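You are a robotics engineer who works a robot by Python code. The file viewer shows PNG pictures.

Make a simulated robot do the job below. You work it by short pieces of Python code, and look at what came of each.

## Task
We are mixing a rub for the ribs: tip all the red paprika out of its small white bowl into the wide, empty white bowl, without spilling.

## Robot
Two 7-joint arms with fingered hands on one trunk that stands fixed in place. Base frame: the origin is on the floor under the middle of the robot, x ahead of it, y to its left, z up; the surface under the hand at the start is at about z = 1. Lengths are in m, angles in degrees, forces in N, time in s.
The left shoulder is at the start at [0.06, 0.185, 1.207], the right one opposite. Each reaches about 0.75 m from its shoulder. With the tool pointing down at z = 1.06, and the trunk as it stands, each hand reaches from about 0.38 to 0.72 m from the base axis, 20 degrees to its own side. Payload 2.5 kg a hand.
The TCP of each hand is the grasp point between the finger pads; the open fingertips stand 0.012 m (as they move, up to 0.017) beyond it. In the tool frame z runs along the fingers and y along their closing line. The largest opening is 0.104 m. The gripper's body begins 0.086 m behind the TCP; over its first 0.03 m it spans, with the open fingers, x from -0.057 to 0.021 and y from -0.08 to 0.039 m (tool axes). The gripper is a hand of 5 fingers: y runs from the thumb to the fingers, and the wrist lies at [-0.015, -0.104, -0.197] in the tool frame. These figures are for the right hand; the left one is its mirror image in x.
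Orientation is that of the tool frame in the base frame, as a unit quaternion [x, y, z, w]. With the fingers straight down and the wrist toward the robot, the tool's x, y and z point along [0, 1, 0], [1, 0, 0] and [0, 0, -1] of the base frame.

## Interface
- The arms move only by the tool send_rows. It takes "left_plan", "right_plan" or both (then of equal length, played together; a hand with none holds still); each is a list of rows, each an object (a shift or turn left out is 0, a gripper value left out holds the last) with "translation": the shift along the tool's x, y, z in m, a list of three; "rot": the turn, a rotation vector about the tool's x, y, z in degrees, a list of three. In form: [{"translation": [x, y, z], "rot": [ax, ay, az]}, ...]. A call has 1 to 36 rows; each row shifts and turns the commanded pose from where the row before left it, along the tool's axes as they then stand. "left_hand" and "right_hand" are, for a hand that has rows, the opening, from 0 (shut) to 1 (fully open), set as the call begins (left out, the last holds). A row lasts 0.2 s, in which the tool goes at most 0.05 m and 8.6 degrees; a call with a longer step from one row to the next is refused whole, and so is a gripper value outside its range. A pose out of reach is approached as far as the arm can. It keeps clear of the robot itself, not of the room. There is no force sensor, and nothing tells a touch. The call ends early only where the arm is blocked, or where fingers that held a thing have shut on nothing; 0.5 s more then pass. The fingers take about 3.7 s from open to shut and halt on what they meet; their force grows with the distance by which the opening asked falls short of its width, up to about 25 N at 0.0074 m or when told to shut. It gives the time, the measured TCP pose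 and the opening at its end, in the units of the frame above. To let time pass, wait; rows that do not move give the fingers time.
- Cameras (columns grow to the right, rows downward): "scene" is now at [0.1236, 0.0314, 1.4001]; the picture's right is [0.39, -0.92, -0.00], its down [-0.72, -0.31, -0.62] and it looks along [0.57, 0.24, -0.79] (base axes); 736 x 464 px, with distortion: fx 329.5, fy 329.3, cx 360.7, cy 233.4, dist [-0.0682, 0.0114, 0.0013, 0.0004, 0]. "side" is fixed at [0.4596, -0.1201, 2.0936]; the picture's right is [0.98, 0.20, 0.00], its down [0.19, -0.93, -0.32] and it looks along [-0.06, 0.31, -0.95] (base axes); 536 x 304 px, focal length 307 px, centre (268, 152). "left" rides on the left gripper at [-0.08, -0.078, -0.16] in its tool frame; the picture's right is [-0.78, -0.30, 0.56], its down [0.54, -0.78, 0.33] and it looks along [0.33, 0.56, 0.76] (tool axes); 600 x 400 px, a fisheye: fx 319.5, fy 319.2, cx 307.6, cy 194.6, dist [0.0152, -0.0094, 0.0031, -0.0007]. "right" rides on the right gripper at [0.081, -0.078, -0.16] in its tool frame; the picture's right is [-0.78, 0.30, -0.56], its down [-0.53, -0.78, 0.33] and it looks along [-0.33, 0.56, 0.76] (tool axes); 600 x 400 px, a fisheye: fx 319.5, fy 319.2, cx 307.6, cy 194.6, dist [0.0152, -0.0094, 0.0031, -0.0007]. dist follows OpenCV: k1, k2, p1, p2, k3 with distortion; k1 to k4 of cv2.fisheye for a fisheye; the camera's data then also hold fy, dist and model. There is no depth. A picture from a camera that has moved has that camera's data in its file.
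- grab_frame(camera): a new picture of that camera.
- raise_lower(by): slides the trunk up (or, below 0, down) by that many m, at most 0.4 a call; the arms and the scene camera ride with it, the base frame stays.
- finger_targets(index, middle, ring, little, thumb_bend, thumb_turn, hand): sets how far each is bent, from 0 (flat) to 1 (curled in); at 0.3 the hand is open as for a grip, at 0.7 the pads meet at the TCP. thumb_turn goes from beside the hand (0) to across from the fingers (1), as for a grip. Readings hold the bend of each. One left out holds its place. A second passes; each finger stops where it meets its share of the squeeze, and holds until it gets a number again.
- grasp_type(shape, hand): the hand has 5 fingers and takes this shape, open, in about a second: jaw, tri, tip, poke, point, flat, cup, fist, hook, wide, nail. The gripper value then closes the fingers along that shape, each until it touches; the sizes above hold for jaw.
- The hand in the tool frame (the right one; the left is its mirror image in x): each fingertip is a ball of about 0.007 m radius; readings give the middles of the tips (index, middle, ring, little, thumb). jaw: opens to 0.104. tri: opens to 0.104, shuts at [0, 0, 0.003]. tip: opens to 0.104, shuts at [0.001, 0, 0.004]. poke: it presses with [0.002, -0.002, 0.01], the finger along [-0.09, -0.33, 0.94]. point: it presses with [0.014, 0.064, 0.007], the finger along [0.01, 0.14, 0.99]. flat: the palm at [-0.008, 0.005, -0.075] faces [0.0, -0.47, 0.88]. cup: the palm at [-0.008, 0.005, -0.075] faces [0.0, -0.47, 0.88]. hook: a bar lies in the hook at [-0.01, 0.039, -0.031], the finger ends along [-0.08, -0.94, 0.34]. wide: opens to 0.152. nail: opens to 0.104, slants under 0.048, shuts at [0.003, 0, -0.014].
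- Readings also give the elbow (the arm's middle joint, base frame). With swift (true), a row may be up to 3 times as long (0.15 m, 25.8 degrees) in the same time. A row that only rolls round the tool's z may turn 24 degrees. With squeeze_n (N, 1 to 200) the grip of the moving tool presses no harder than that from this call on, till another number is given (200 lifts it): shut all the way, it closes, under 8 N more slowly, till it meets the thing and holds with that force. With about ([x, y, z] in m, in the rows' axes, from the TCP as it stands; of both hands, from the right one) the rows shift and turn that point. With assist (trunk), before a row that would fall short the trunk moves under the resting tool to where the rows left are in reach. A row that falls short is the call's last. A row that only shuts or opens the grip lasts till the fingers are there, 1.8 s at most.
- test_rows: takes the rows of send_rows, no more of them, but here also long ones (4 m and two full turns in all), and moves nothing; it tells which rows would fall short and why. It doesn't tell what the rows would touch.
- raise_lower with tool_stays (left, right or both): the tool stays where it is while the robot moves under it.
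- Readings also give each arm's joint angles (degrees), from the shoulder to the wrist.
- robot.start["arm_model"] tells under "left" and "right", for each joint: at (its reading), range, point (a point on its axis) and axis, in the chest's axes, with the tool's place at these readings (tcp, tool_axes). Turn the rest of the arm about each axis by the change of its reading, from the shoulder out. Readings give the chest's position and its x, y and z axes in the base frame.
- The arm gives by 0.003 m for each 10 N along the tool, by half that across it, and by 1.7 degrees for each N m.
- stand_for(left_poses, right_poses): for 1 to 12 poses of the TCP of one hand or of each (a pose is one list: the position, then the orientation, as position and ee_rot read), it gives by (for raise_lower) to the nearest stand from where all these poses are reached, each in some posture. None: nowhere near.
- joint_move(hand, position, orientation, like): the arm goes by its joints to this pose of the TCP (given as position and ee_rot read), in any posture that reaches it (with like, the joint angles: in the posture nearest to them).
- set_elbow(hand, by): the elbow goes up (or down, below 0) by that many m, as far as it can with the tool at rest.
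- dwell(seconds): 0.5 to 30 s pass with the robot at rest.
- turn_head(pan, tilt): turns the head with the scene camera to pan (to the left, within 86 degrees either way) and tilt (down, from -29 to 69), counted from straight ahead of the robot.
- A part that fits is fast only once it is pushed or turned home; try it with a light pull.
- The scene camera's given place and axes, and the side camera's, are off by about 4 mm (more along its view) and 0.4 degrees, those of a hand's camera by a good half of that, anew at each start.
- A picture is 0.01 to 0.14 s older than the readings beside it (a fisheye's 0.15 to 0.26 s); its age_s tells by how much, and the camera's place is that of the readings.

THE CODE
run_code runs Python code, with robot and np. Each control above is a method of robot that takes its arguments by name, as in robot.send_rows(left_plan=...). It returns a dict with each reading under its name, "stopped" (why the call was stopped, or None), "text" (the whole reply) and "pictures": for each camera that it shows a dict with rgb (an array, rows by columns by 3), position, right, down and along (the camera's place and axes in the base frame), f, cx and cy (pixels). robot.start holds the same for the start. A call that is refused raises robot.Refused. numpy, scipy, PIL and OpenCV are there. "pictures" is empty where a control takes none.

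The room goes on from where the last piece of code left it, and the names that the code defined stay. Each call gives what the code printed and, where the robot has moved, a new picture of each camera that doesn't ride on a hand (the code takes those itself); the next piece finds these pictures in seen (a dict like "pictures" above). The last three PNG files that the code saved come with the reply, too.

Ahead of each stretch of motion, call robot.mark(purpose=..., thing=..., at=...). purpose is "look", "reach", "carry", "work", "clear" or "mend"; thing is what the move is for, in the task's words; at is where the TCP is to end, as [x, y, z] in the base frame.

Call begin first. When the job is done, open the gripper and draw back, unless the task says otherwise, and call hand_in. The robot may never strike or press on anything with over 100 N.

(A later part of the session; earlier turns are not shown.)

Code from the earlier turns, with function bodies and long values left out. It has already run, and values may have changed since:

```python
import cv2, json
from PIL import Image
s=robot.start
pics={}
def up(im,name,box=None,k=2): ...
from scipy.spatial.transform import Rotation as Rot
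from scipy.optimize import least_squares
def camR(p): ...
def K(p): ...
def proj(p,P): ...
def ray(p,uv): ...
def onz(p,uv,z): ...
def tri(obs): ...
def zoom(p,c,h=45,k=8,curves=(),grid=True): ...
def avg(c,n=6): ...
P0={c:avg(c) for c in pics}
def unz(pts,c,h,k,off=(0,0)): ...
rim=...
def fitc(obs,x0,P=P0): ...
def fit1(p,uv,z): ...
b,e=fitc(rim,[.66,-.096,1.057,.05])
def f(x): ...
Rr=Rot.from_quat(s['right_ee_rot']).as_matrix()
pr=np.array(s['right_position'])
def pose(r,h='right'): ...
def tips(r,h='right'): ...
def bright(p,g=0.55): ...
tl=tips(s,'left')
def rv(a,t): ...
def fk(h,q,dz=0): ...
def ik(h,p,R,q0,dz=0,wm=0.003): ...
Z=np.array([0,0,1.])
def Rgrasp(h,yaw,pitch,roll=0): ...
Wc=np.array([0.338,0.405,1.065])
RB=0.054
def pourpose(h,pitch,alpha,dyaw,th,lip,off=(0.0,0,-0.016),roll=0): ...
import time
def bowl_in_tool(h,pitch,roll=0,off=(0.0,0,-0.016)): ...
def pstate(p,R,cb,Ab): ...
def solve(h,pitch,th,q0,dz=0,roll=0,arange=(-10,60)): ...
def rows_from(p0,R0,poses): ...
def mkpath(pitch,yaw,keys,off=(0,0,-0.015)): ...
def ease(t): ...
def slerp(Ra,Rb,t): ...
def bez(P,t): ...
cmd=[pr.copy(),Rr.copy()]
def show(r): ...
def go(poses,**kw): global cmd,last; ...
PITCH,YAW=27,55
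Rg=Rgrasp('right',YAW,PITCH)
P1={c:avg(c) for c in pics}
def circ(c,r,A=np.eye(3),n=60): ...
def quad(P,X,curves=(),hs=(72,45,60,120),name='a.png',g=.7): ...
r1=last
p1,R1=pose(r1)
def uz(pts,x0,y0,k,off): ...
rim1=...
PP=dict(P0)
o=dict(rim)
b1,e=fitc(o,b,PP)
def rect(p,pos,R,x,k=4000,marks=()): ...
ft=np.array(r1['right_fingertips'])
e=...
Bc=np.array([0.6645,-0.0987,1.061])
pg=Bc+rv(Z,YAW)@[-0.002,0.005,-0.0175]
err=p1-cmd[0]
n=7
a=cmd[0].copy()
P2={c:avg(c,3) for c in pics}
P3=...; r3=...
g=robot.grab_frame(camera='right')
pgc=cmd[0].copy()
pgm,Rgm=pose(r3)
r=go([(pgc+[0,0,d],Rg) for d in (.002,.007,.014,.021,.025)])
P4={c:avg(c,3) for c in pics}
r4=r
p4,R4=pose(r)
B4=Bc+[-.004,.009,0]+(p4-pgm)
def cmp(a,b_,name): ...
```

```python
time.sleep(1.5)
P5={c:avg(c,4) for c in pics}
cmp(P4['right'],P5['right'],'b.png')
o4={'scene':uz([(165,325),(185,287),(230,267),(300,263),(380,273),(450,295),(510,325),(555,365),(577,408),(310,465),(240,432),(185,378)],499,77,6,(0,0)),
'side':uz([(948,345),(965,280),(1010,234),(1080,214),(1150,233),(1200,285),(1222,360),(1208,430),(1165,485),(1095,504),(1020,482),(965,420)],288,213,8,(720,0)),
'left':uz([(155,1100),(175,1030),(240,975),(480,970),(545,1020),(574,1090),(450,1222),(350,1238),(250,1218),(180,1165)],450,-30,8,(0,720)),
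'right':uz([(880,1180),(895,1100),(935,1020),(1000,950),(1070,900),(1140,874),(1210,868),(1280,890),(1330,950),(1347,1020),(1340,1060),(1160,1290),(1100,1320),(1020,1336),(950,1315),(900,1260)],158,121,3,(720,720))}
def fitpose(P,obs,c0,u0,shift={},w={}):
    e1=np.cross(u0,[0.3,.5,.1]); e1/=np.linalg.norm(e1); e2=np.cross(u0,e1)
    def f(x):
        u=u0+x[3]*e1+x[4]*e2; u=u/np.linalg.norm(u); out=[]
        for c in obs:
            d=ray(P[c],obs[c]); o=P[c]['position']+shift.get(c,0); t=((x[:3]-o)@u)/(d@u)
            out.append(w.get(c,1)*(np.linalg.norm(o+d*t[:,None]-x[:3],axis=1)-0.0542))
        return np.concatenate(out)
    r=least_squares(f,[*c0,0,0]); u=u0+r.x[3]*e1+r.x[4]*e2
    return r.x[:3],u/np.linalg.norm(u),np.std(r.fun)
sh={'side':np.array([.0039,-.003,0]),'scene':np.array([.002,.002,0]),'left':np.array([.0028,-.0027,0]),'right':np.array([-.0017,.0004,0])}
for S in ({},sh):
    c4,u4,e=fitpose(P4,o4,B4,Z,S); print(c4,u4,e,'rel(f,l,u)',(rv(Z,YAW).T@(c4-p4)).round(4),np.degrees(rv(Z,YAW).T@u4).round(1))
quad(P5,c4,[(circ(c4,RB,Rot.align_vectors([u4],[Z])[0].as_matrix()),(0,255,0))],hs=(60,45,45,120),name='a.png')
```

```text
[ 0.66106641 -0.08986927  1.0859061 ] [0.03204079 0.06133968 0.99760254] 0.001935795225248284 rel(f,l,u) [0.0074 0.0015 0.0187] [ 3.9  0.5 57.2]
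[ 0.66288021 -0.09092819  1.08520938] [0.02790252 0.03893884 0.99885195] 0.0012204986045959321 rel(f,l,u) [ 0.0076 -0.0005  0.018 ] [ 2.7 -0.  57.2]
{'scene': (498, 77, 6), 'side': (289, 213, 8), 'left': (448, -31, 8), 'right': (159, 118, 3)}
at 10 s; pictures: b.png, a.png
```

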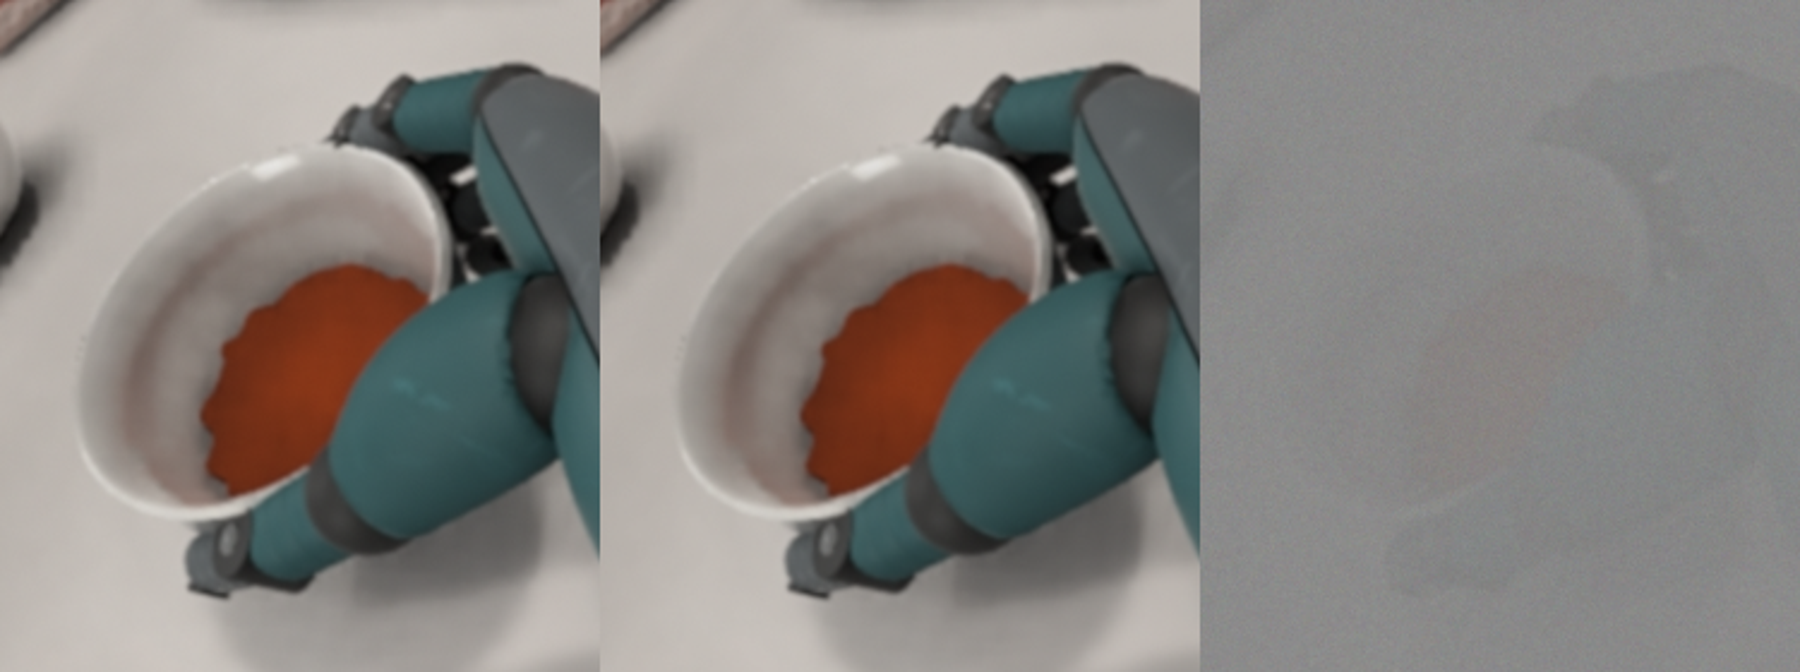

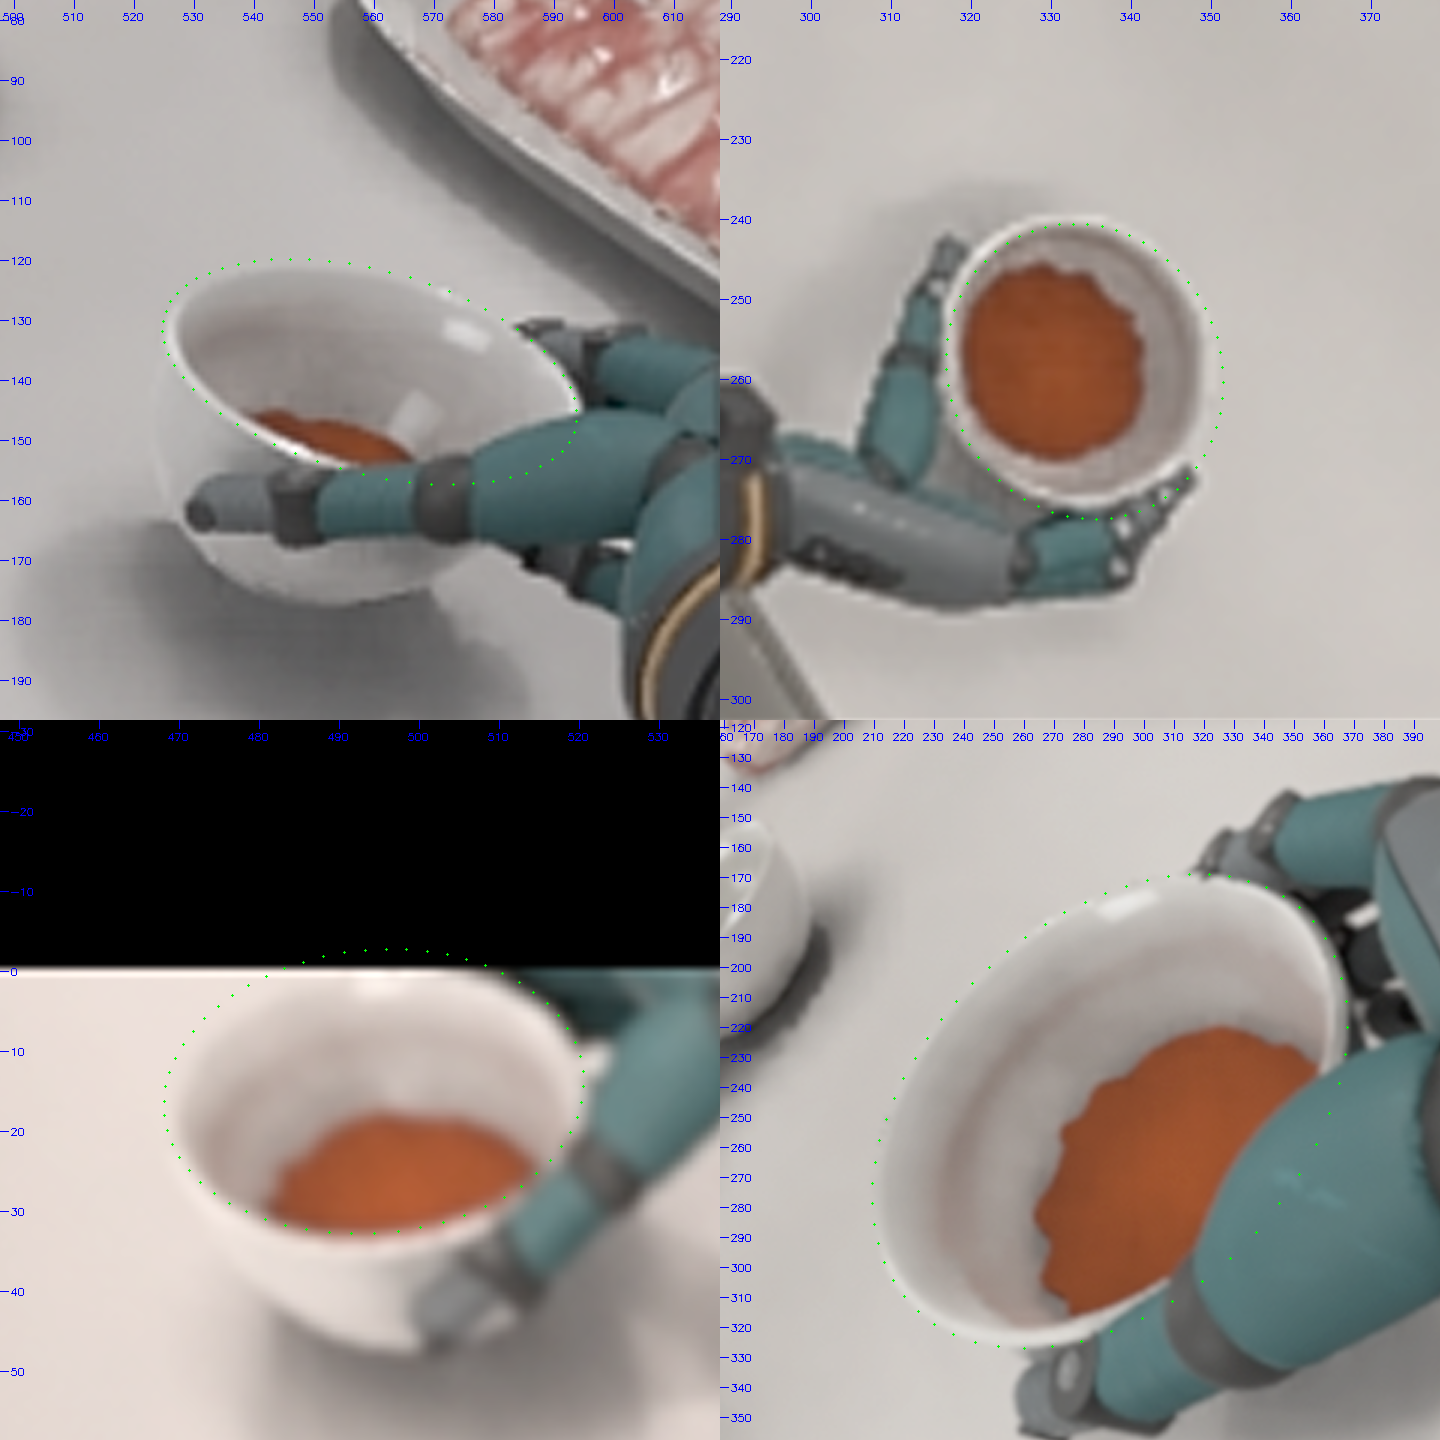

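```python
from scipy.interpolate import PchipInterpolator as PI, CubicSpline
PE=24; OFF=np.array([-0.0066,0,-0.0184])
cb,Ab=bowl_in_tool('right',PE,0,OFF)
prof=[(0,.0542),(.01,.0535),(.02,.0515),(.03,.0483),(.04,.043),(.05,.036),(.06,.029),(.065,.026),(.065,.01)]
Sb=np.vstack([circ([0,0,-d],r_,n=48) for d,r_ in prof])@Ab.T+cb
ft=np.array(r4['right_fingertips'])
handp=np.vstack([ft,[[0,-.054,-.016],[0,-.043,-.047],[0,-.036,-.07],[-.05,.042,-.045],[-.05,.02,-.07],[-.05,-.02,-.1],[-.029,.057,-.035],[.01,.05,-.033]]])
def rev(c,pr_): return np.vstack([circ([c[0],c[1],z],r_,n=120) for r_,z in pr_])
from scipy.spatial import cKDTree
wprof=[(.095,1.066),(.09,1.066),(.085,1.062),(.08,1.054),(.075,1.046),(.068,1.037),(.06,1.029),(.05,1.022),(.04,1.019),(.02,1.018)]
obst={'wide':cKDTree(rev(Wc,wprof)),'cumin':cKDTree(rev([.63,.157],[(.054,1.062),(.052,1.04)])),'sugar':cKDTree(rev([.222,.545],[(.09,1.072)]))}
def clear(p,R):
    B=Sb@R.T+p; H=handp@R.T+p; cam=p+R@[.081,-.078,-.16]
    o={k:round(float(min(t.query(B)[0].min(),t.query(H)[0].min()-.01,t.query(cam)[0]-.03)),3) for k,t in obst.items()}
    o['camz']=round(float(cam[2]),3); o['lefthand']=round(float(np.linalg.norm(tl-cam,axis=1).min()-.04),3); return o
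KT=np.array([[0,45,146,.034,-.040,.088],[25,44,155,.027,-.031,.061],[50,42,166,.022,-.024,.038],[70,41,178,.021,-.019,.025],[90,39,190,.019,-.015,.018],[110,32,203,.015,-.010,.017],[125,24,213,.012,-.008,.019],[135,17,219,.012,-.008,.024]])
KI=PI(KT[:,0],KT[:,1:])
def pp(th):
    k=KI(th); return pourpose('right',PE,k[0],k[1],th,Wc+k[2:],OFF)
pa,Ra=cmd[0].copy(),cmd[1].copy(); pe,Re=pp(0)
def carry(t,pa=pa,Ra=Ra): return bez([pa,pa+[-.01,.02,.10],[.49,.15,1.155],pe],t),slerp(Ra,Re,t)
q=np.array(r4['right_joint angles'])
L=[carry(t) for t in np.linspace(.1,1,10)]+[pp(t) for t in range(10,136,10)]+[pp(135)]
for p,R in L:
    q,e,mg=ik('right',p,R,q); print(p.round(3),round(pstate(p,R,cb,Ab)[1]),q.round(),clear(p,R))
print(robot.test_rows(right_plan=rows_from(*cmd,L+[pp(t) for t in (110,90,70,50,25,0)]+[carry(t) for t in (.7,.4,.15,0)]+[(pgc,Rg)]))['text'])
for d in (.004,.008,.012):
    print(d,robot.test_rows(right_plan=rows_from(*cmd,[(p+[0,d,0],R) for p,R in L]))['text'][:200])
```

```text
[ 0.653 -0.083  1.094] 3 [  73.   41.  -72.   86. -143.   35.  -64.] {'wide': 0.426, 'cumin': 0.134, 'sugar': 0.61, 'camz': 1.239, 'lefthand': 0.428}
[ 0.638 -0.061  1.115] 2 [  75.   41.  -72.   89. -137.   35.  -69.] {'wide': 0.403, 'cumin': 0.117, 'sugar': 0.586, 'camz': 1.259, 'lefthand': 0.408}
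[ 0.617 -0.029  1.13 ] 2 [  77.   40.  -72.   92. -134.   37.  -70.] {'wide': 0.37, 'cumin': 0.095, 'sugar': 0.552, 'camz': 1.274, 'lefthand': 0.379}
[0.591 0.011 1.14 ] 2 [  78.   37.  -72.   96. -134.   39.  -69.] {'wide': 0.326, 'cumin': 0.072, 'sugar': 0.507, 'camz': 1.283, 'lefthand': 0.343}
[0.562 0.057 1.146] 2 [  78.   33.  -72.   99. -135.   41.  -67.] {'wide': 0.274, 'cumin': 0.051, 'sugar': 0.454, 'camz': 1.289, 'lefthand': 0.301}
[0.531 0.108 1.149] 1 [  78.   27.  -72.  101. -138.   44.  -64.] {'wide': 0.218, 'cumin': 0.048, 'sugar': 0.396, 'camz': 1.29, 'lefthand': 0.255}
[0.5   0.162 1.148] 1 [  78.   20.  -74.  101. -141.   45.  -61.] {'wide': 0.16, 'cumin': 0.054, 'sugar': 0.335, 'camz': 1.289, 'lefthand': 0.207}
[0.47  0.218 1.145] 1 [  80.   11.  -77.   97. -144.   45.  -58.] {'wide': 0.103, 'cumin': 0.07, 'sugar': 0.273, 'camz': 1.286, 'lefthand': 0.161}
[0.442 0.274 1.14 ] 0 [  82.    2.  -81.   91. -145.   41.  -54.] {'wide': 0.05, 'cumin': 0.1, 'sugar': 0.213, 'camz': 1.28, 'lefthand': 0.118}
[0.418 0.328 1.135] 0 [  86.   -8.  -87.   81. -144.   35.  -52.] {'wide': 0.022, 'cumin': 0.142, 'sugar': 0.157, 'camz': 1.274, 'lefthand': 0.086}
[0.419 0.334 1.134] 10 [  90.   -9.  -90.   78. -140.   32.  -61.] {'wide': 0.017, 'cumin': 0.144, 'sugar': 0.151, 'camz': 1.275, 'lefthand': 0.077}
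[0.419 0.34  1.134] 20 [  93.  -11.  -91.   75. -137.   31.  -72.] {'wide': 0.014, 'cumin': 0.153, 'sugar': 0.144, 'camz': 1.274, 'lefthand': 0.074}
[0.417 0.348 1.134] 30 [  94.  -14.  -91.   72. -134.   29.  -85.] {'wide': 0.013, 'cumin': 0.167, 'sugar': 0.135, 'camz': 1.269, 'lefthand': 0.079}
[0.414 0.356 1.135] 40 [  95.  -16.  -91.   69. -131.   28.  -98.] {'wide': 0.014, 'cumin': 0.183, 'sugar': 0.127, 'camz': 1.261, 'lefthand': 0.086}
[0.409 0.364 1.136] 50 [  95.  -18.  -90.   67. -128.   26. -111.] {'wide': 0.017, 'cumin': 0.2, 'sugar': 0.119, 'camz': 1.25, 'lefthand': 0.089}
[0.404 0.373 1.138] 60 [  95.  -19.  -90.   65. -125.   23. -126.] {'wide': 0.021, 'cumin': 0.215, 'sugar': 0.112, 'camz': 1.236, 'lefthand': 0.099}
[0.396 0.38  1.139] 70 [  95.  -20.  -91.   64. -121.   18. -140.] {'wide': 0.027, 'cumin': 0.23, 'sugar': 0.103, 'camz': 1.219, 'lefthand': 0.115}
[0.387 0.386 1.141] 80 [  97.  -21.  -94.   64. -120.   13. -149.] {'wide': 0.029, 'cumin': 0.243, 'sugar': 0.094, 'camz': 1.2, 'lefthand': 0.134}
[0.376 0.389 1.142] 90 [ 101.  -21.  -99.   65. -125.    5. -148.] {'wide': 0.032, 'cumin': 0.249, 'sugar': 0.086, 'camz': 1.181, 'lefthand': 0.155}
[0.364 0.391 1.144] 100 [ 103.  -21. -102.   67. -136.    0. -145.] {'wide': 0.037, 'cumin': 0.253, 'sugar': 0.078, 'camz': 1.164, 'lefthand': 0.174}
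[0.352 0.391 1.144] 110 [ 103.  -21. -102.   69. -143.   -2. -150.] {'wide': 0.044, 'cumin': 0.257, 'sugar': 0.071, 'camz': 1.148, 'lefthand': 0.192}
[0.34  0.387 1.144] 120 [ 101.  -19. -100.   73. -149.   -2. -158.] {'wide': 0.048, 'cumin': 0.26, 'sugar': 0.067, 'camz': 1.131, 'lefthand': 0.212}
[0.332 0.381 1.144] 130 [  98.  -17.  -98.   78. -157.    1. -165.] {'wide': 0.049, 'cumin': 0.262, 'sugar': 0.068, 'camz': 1.115, 'lefthand': 0.231}
[0.328 0.377 1.145] 135 [  96.  -16.  -97.   81. -162.    4. -169.] {'wide': 0.05, 'cumin': 0.263, 'sugar': 0.069, 'camz': 1.107, 'lefthand': 0.239}
right hand would fall short: row 20 (row 20: the arm would meet the robot's body; short by 0.003 m and 3.0 degrees; another posture of the arm reaches the last pose; with assist the robot looks for a place from which the rows are in reach)
right fingertips at the last pose, as now bent (base frame): [[0.708, -0.127, 1.047], [0.7, -0.129, 1.03], [0.69, -0.135, 1.018], [0.679, -0.152, 1.011], [0.612, -0.063, 1.041]]
0.004 right hand would fall short: row 18, 20, 21, 22 (row 18: the arm would meet the robot's body; short by 0.003 m and 3.0 degrees; another posture of the arm reaches the last pose; with assist the robot 
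0.008 right hand would fall short: row 17, 18, 19, 20, 21, 22 (row 17: the arm would meet the robot's body; short by 0.01 m and 11.0 degrees; another posture of the arm reaches the last pose; with assist th
0.012 right hand would fall short: row 16, 17, 18, 19, 20, 21, 22 (row 16: the arm would meet the robot's body; short by 0.005 m and 6.0 degrees; another posture of the arm reaches the last pose; with assis
at 10 s; pictures: scene, side
```

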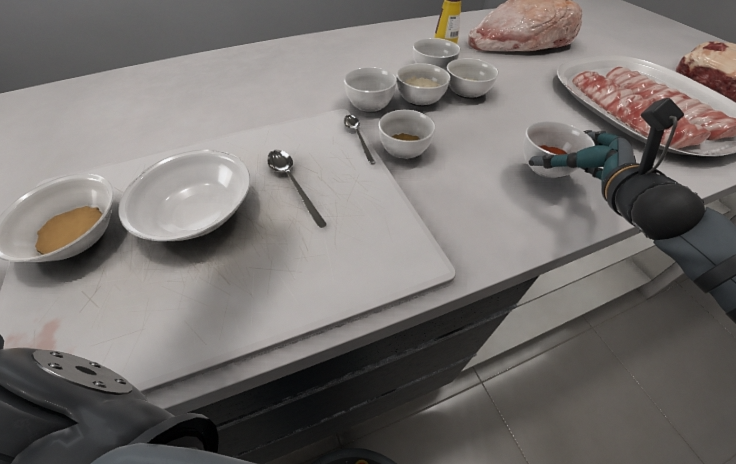

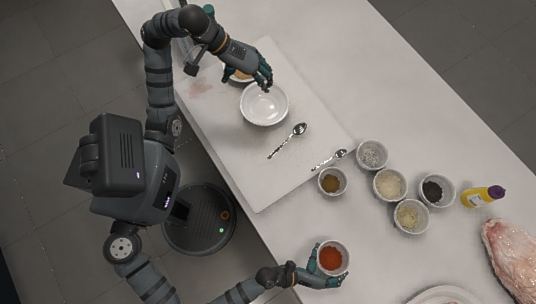

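```python
KT=np.array([[0,45,146,.033,-.044,.092],[25,44,155,.026,-.035,.066],[50,42,166,.020,-.028,.041],[70,41,178,.018,-.024,.026],[90,39,190,.016,-.022,.018],[110,32,203,.013,-.017,.016],[125,24,213,.012,-.013,.018],[135,17,219,.012,-.011,.023]])
q=np.array([95.,-18,-90,67,-128,26,-111])
for row in KT[2:7]:
    out=[]
    for da in (-8,0,8):
        o=[]
        for dd in (-8,-4,0,4,8):
            p,R=pourpose('right',PE,row[1]+da,row[2]+dd,row[0],Wc+row[3:],OFF); q_,e,mg=ik('right',p,R,q); o.append(round(float(q_[1]),1) if e<.001 else None)
        out.append(o)
    q=ik('right',*pourpose('right',PE,row[1],row[2],row[0],Wc+row[3:],OFF),q)[0]
    print(row[0],out)
KI=PI(KT[:,0],KT[:,1:]); pe,Re=pp(0)
L=[carry(t) for t in np.linspace(.1,1,10)]+[pp(t) for t in range(10,136,10)]+[pp(135)]
for d in (0,.004,.008):
    print(d,robot.test_rows(right_plan=rows_from(*cmd,[(p+[0,d,0],R) for p,R in L]))['text'][:150])
print([clear(*pp(t))['wide'] for t in range(0,136,10)])
```

```text
50.0 [[-18.3, -18.8, -19.8, -21.4, None], [-16.7, -16.5, -16.7, -17.4, -18.6], [-17.1, -15.8, -15.5, -15.5, -15.9]]
70.0 [[-22.0, -22.2, -22.8, None, None], [-19.1, -18.8, -19.0, -19.9, None], [-18.7, -18.1, -17.3, -17.0, -17.9]]
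90.0 [[-22.3, -22.4, None, None, None], [-19.1, -18.6, -19.0, -20.7, -22.2], [-18.7, -17.1, -16.5, -17.0, -18.7]]
110.0 [[-22.6, -22.4, -23.0, -23.0, None], [-18.8, -18.5, -18.8, -19.7, -20.9], [-16.5, -16.1, -16.5, -17.7, -19.4]]
125.0 [[-21.7, -20.5, -19.7, -19.4, -19.5], [-17.9, -17.1, -16.8, -17.1, -17.9], [-15.5, -15.2, -15.4, -16.3, -17.9]]
0 every row is in reach
right fingertips at the last pose, as now bent (base frame): [[0.283, 0.41, 1.149], [0.295, 0.41, 1.164], [0.302, 0.407, 1.179],
0.004 every row is in reach
right fingertips at the last pose, as now bent (base frame): [[0.283, 0.414, 1.149], [0.295, 0.414, 1.164], [0.302, 0.411, 1.179
0.008 every row is in reach
right fingertips at the last pose, as now bent (base frame): [[0.283, 0.418, 1.149], [0.295, 0.418, 1.164], [0.302, 0.415, 1.179
[0.026, 0.021, 0.019, 0.018, 0.018, 0.02, 0.023, 0.028, 0.029, 0.031, 0.035, 0.041, 0.044, 0.046]
at 10 s; pictures: scene, side
```

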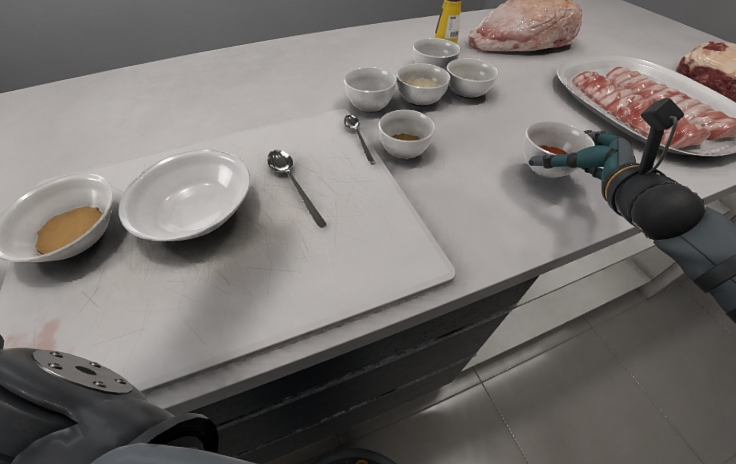

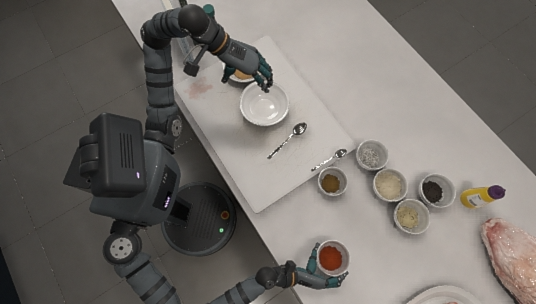

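```python
KT=np.array([[0,45,146,.033,-.044,.092],[25,44.5,155,.026,-.035,.066],[50,44,166,.020,-.027,.041],[70,43,177,.018,-.023,.026],[90,41,188,.017,-.020,.018],[110,35,201,.014,-.016,.016],[125,26,212,.012,-.013,.018],[135,18,218,.012,-.011,.023]])
KI=PI(KT[:,0],KT[:,1:]); pe,Re=pp(0)
n=20
L=[carry(ease(i/n)) for i in range(1,n+1)]
t=robot.test_rows(right_plan=rows_from(*cmd,L+[pp(t) for t in range(10,136,10)]))['text']; print(t[:150])
if t.startswith('every'):
    robot.mark(purpose='carry',thing='small white bowl of red paprika',at=pe.tolist())
    r=go(L); r6=r
    def look(r,name='a.png',hs=(120,60,90,180)):
        P={c:avg(c,3) for c in pics}; p,R=pose(r); c=p+R@cb
        quad(P,(c+Wc)/2,[(circ(c,RB,R@Ab),(0,255,0)),(circ(Wc,.0947),(0,0,255)),(tips(r),(255,0,0))],hs=hs,name=name,g=.85); return P
    P6=look(r); cmp(P4['right'],P6['right'],'b.png')
```

```text
every row is in reach
right fingertips at the last pose, as now bent (base frame): [[0.287, 0.413, 1.153], [0.301, 0.413, 1.167], [0.309, 0.41, 1.181]
rows 20 max step 0.0448 3.45
{'stopped': None, 't': 14.9, 'left_position': [0.3135, 0.2912, 1.3712], 'right_position': [0.4183, 0.3222, 1.1396], 'right_ee_rot': [0.538, 0.645, 0.347, -0.418], 'right_grip_width': 0.0979, 'right_shape': 'wide', 'right_bend': [0.33, 0.36, 0.39, 0.4, 0.35, 0.98], 'right_fingertips': [[0.005, 0.0571, 0.0016], [-0.0111, 0.0507, 0.0037], [-0.0274, 0.0474, -0.0004], [-0.0425, 0.0476, -0.0145], [-0.0003, -0.0591, 0.002]], 'right_joint angles': [86.6, -5.9, -86.2, 84.4, -144.3, 36.5, -50.4], 'right_elbow': [0.3259, -0.1397, 1.1907], "right joints allow a turn about the tool's z of": [60.0, -90.0], 'chest position': [0.003, 0.0036, 1.2061]}
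err [ 0.0013 -0.0021  0.001 ] [-0.23  0.08 -0.58]
{'scene': (92, 35, 3), 'side': (212, 47, 6), 'left': (266, 181, 4), 'right': (69, 129, 2)}
at 15 s; pictures: scene, side, a.png, b.png
```

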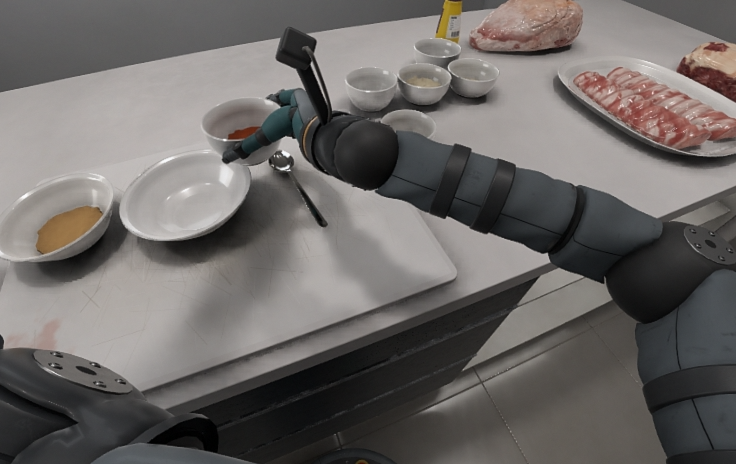

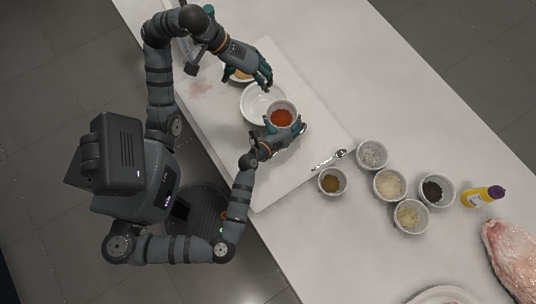

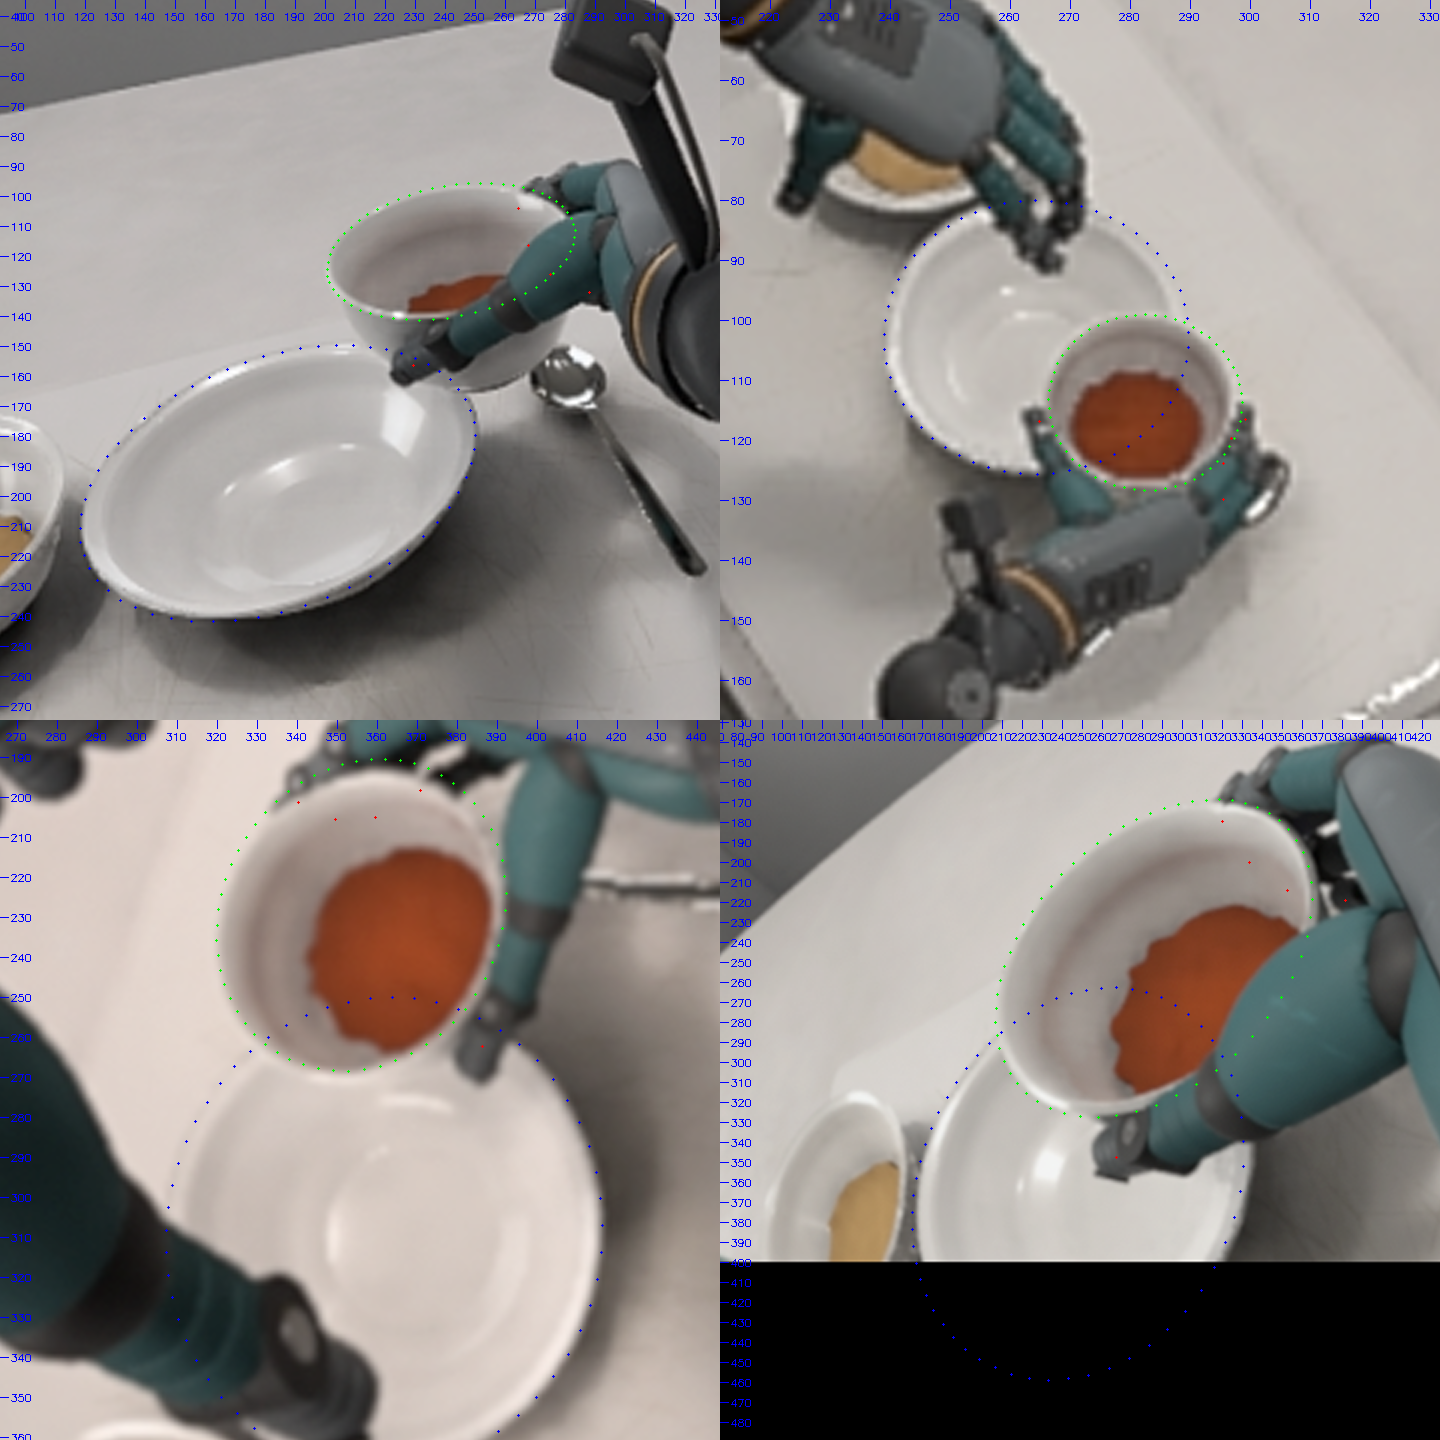

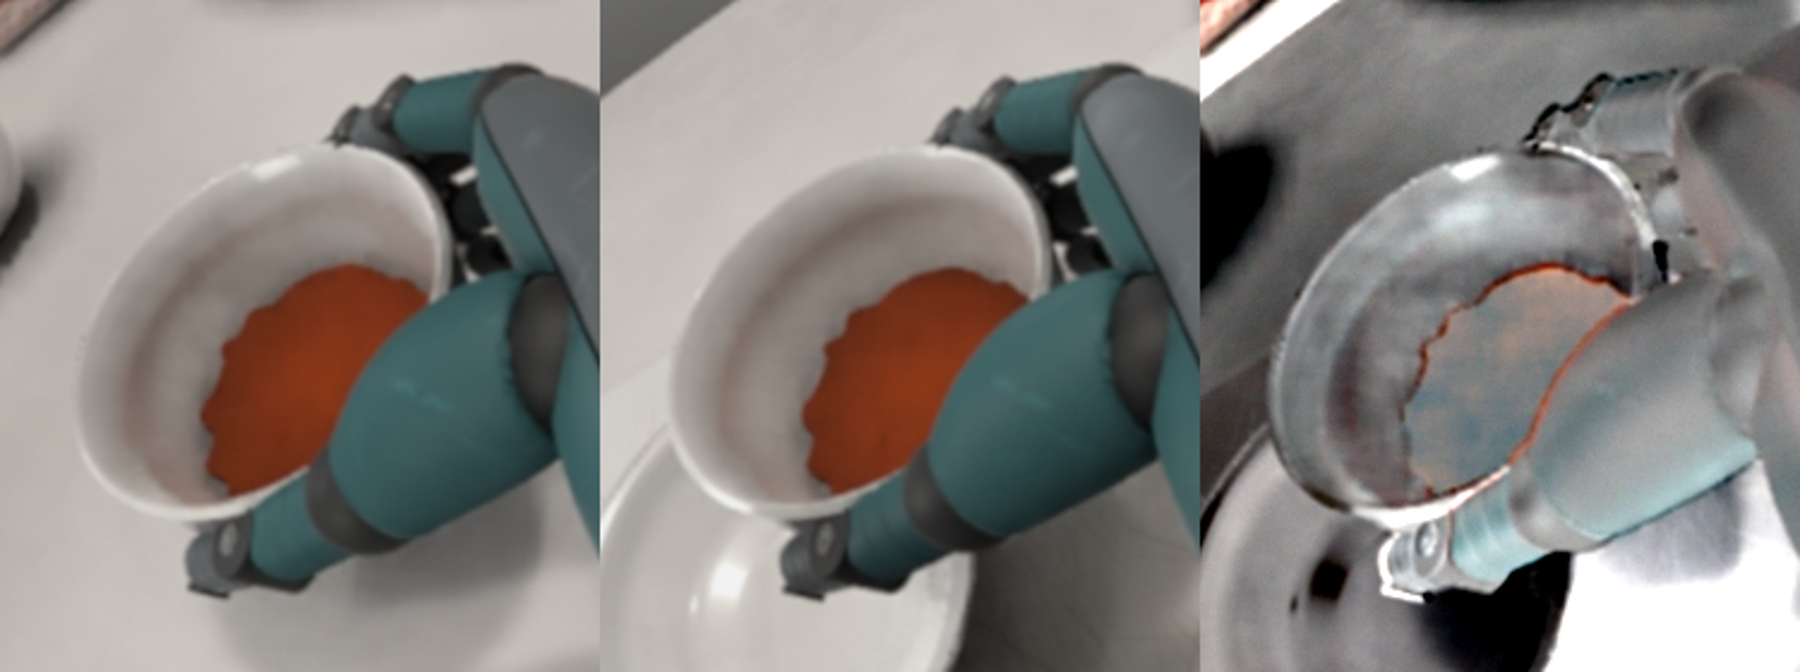

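```python
ths=[2,7,13,20,27,34,40,45,49,52.5,55]
t=robot.test_rows(right_plan=rows_from(*cmd,[pp(t) for t in ths+list(range(60,136,5))]))['text']; print(t[:150])
if t.startswith('every'):
    robot.mark(purpose='work',thing='red paprika into the wide white bowl',at=pp(125)[0].tolist())
    r=go([pp(t) for t in ths]); r7=r
    P7=look(r); cmp(P6['right'],P7['right'],'b.png')
```

```text
every row is in reach
right fingertips at the last pose, as now bent (base frame): [[0.284, 0.409, 1.15], [0.296, 0.409, 1.163], [0.302, 0.406, 1.179]
rows 11 max step 0.0061 7.62
{'stopped': None, 't': 17.6, 'left_position': [0.3136, 0.2911, 1.3713], 'right_position': [0.4057, 0.363, 1.1395], 'right_ee_rot': [0.277, 0.9, 0.331, -0.054], 'right_grip_width': 0.0978, 'right_shape': 'wide', 'right_bend': [0.33, 0.36, 0.39, 0.4, 0.34, 0.98], 'right_fingertips': [[0.005, 0.0571, 0.0016], [-0.0106, 0.0507, 0.005], [-0.0274, 0.0474, -0.0004], [-0.0425, 0.0476, -0.0145], [0.0, -0.06, 0.0008]], 'right_joint angles': [98.1, -16.3, -93.5, 71.8, -138.3, 24.8, -102.0], 'right_elbow': [0.3139, -0.0912, 1.2383], "right joints allow a turn about the tool's z of": [20.0, -20.0], 'chest position': [0.0029, 0.0039, 1.2064]}
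err [ 0.0014 -0.002   0.0002] [-0.17 -0.1  -0.33]
{'scene': (75, 40, 3), 'side': (210, 42, 6), 'left': (259, 197, 4), 'right': (30, 93, 2)}
at 18 s; pictures: scene, side, a.png, b.png
```

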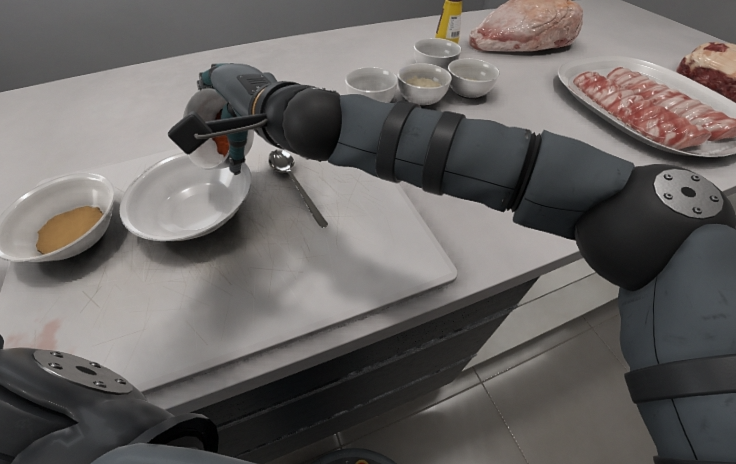

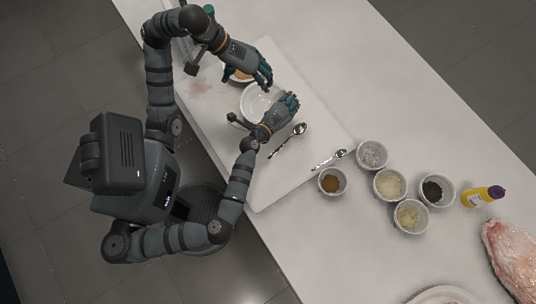

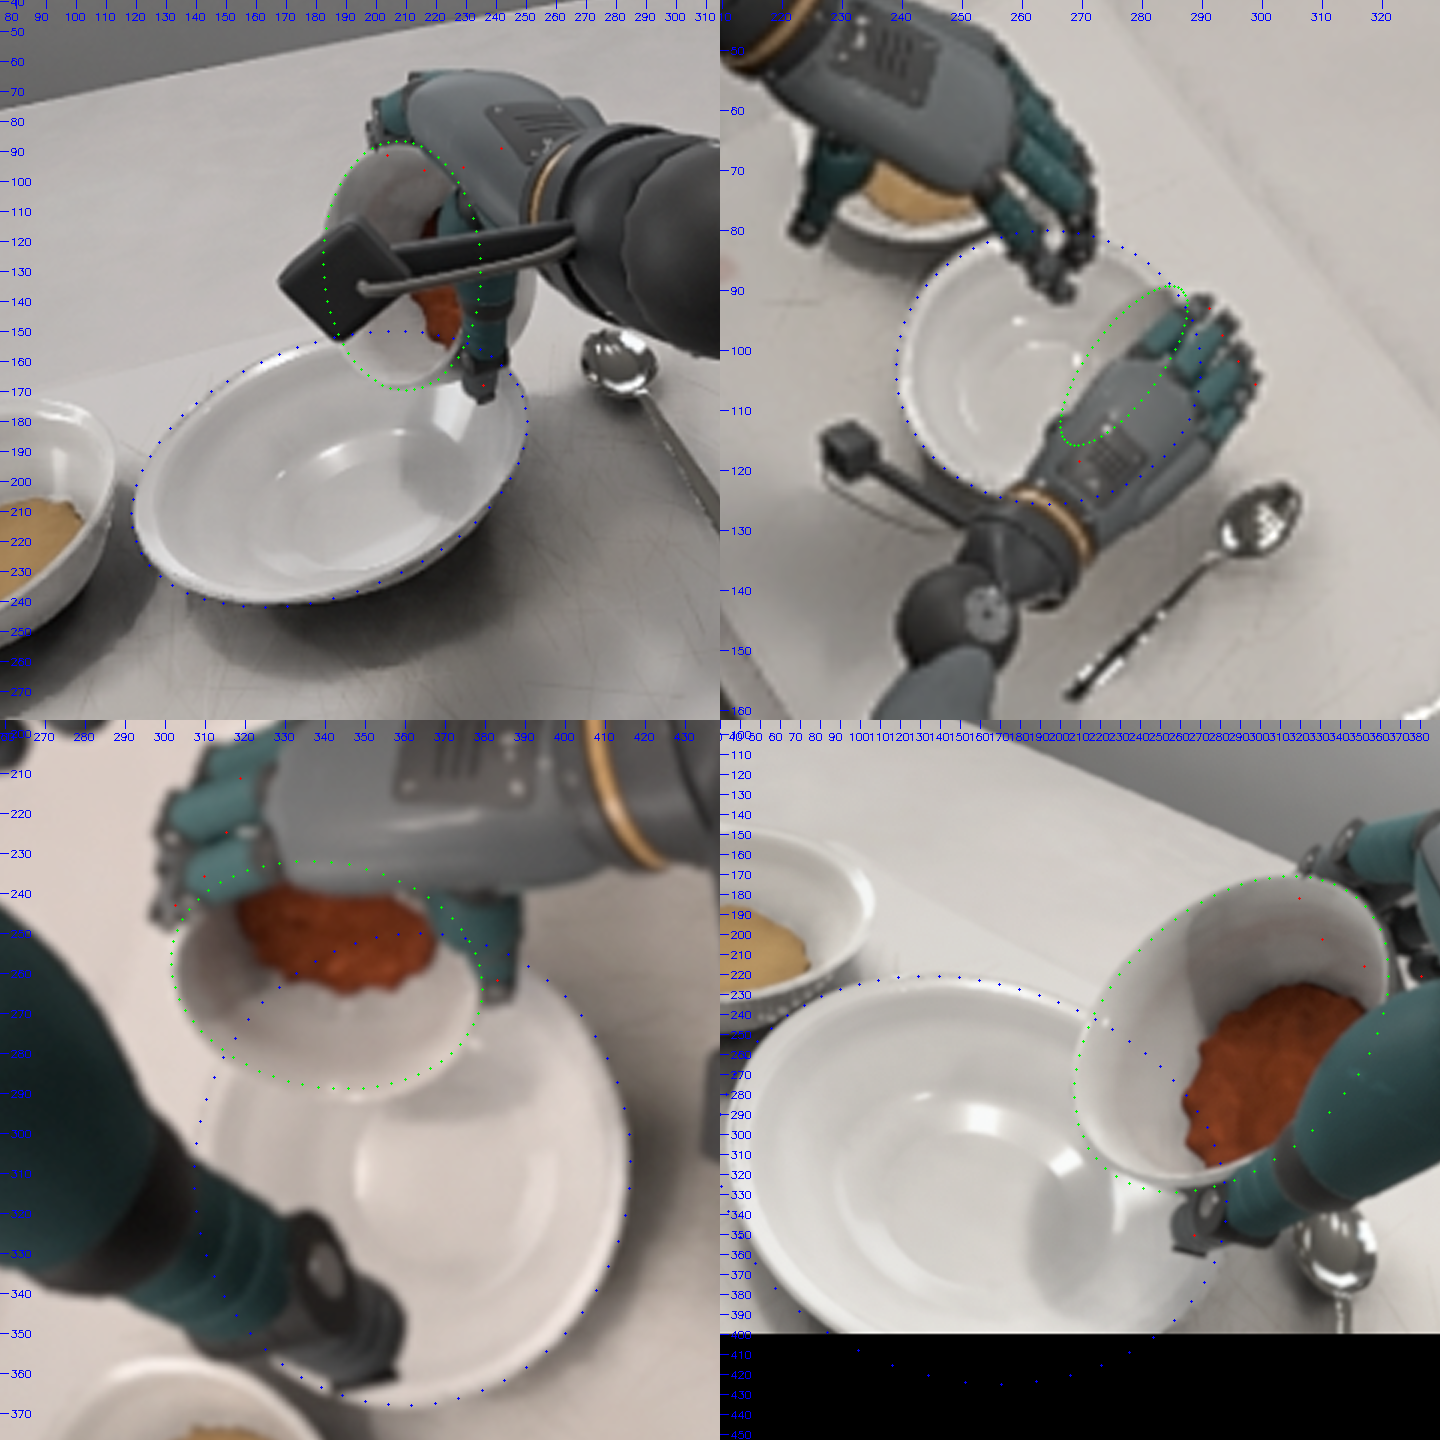

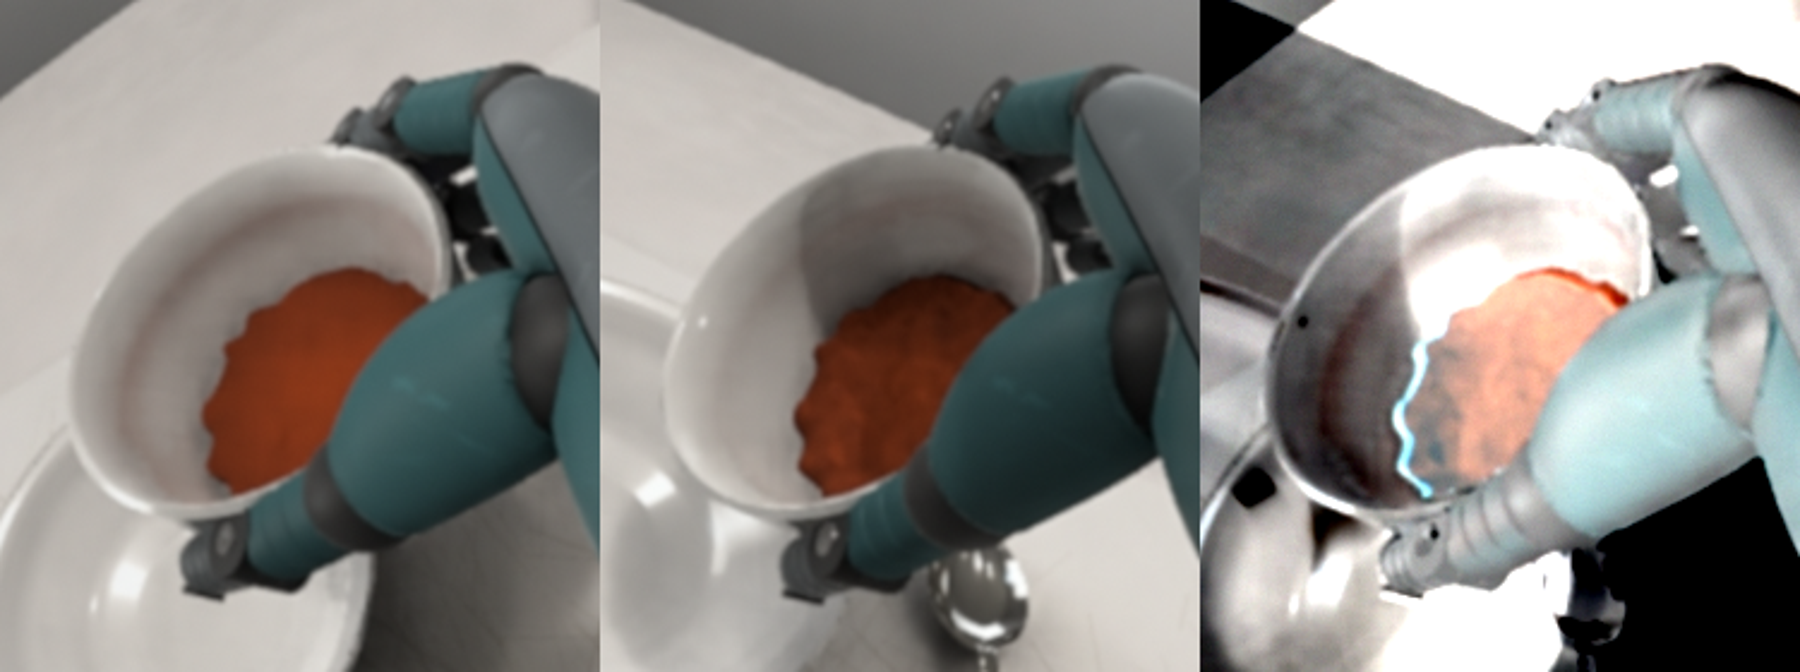

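```python
ths=list(np.arange(57.5,105.1,2.5))
t=robot.test_rows(right_plan=rows_from(*cmd,[pp(t) for t in ths+list(range(110,136,5))]))['text']; print(t[:150])
if t.startswith('every'):
    r=go([pp(t) for t in ths]); r8=r
    P8=look(r); cmp(P7['right'],P8['right'],'b.png')
```

```text
every row is in reach
right fingertips at the last pose, as now bent (base frame): [[0.284, 0.409, 1.151], [0.296, 0.41, 1.163], [0.302, 0.406, 1.18],
rows 20 max step 0.003 3.02
{'stopped': None, 't': 22.2, 'left_position': [0.3135, 0.2912, 1.3712], 'right_position': [0.3563, 0.3834, 1.1431], 'right_ee_rot': [-0.113, 0.887, 0.362, 0.264], 'right_grip_width': 0.0976, 'right_shape': 'wide', 'right_bend': [0.33, 0.36, 0.39, 0.4, 0.34, 0.98], 'right_fingertips': [[0.005, 0.0571, 0.0016], [-0.0105, 0.0496, 0.0052], [-0.0274, 0.0474, -0.0004], [-0.0425, 0.0476, -0.0145], [-0.0008, -0.059, 0.0029]], 'right_joint angles': [95.9, -17.1, -95.5, 73.8, -151.3, 4.9, -144.6], 'right_elbow': [0.3116, -0.0845, 1.2318], "right joints allow a turn about the tool's z of": [20.0, -10.0], 'chest position': [0.0028, 0.0037, 1.2082]}
err [-0.     -0.0015 -0.0001] [0.13 0.03 0.17]
{'scene': (62, 55, 3), 'side': (203, 40, 6), 'left': (263, 214, 4), 'right': (41, 66, 2)}
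at 23 s; pictures: scene, side, a.png, b.png
```

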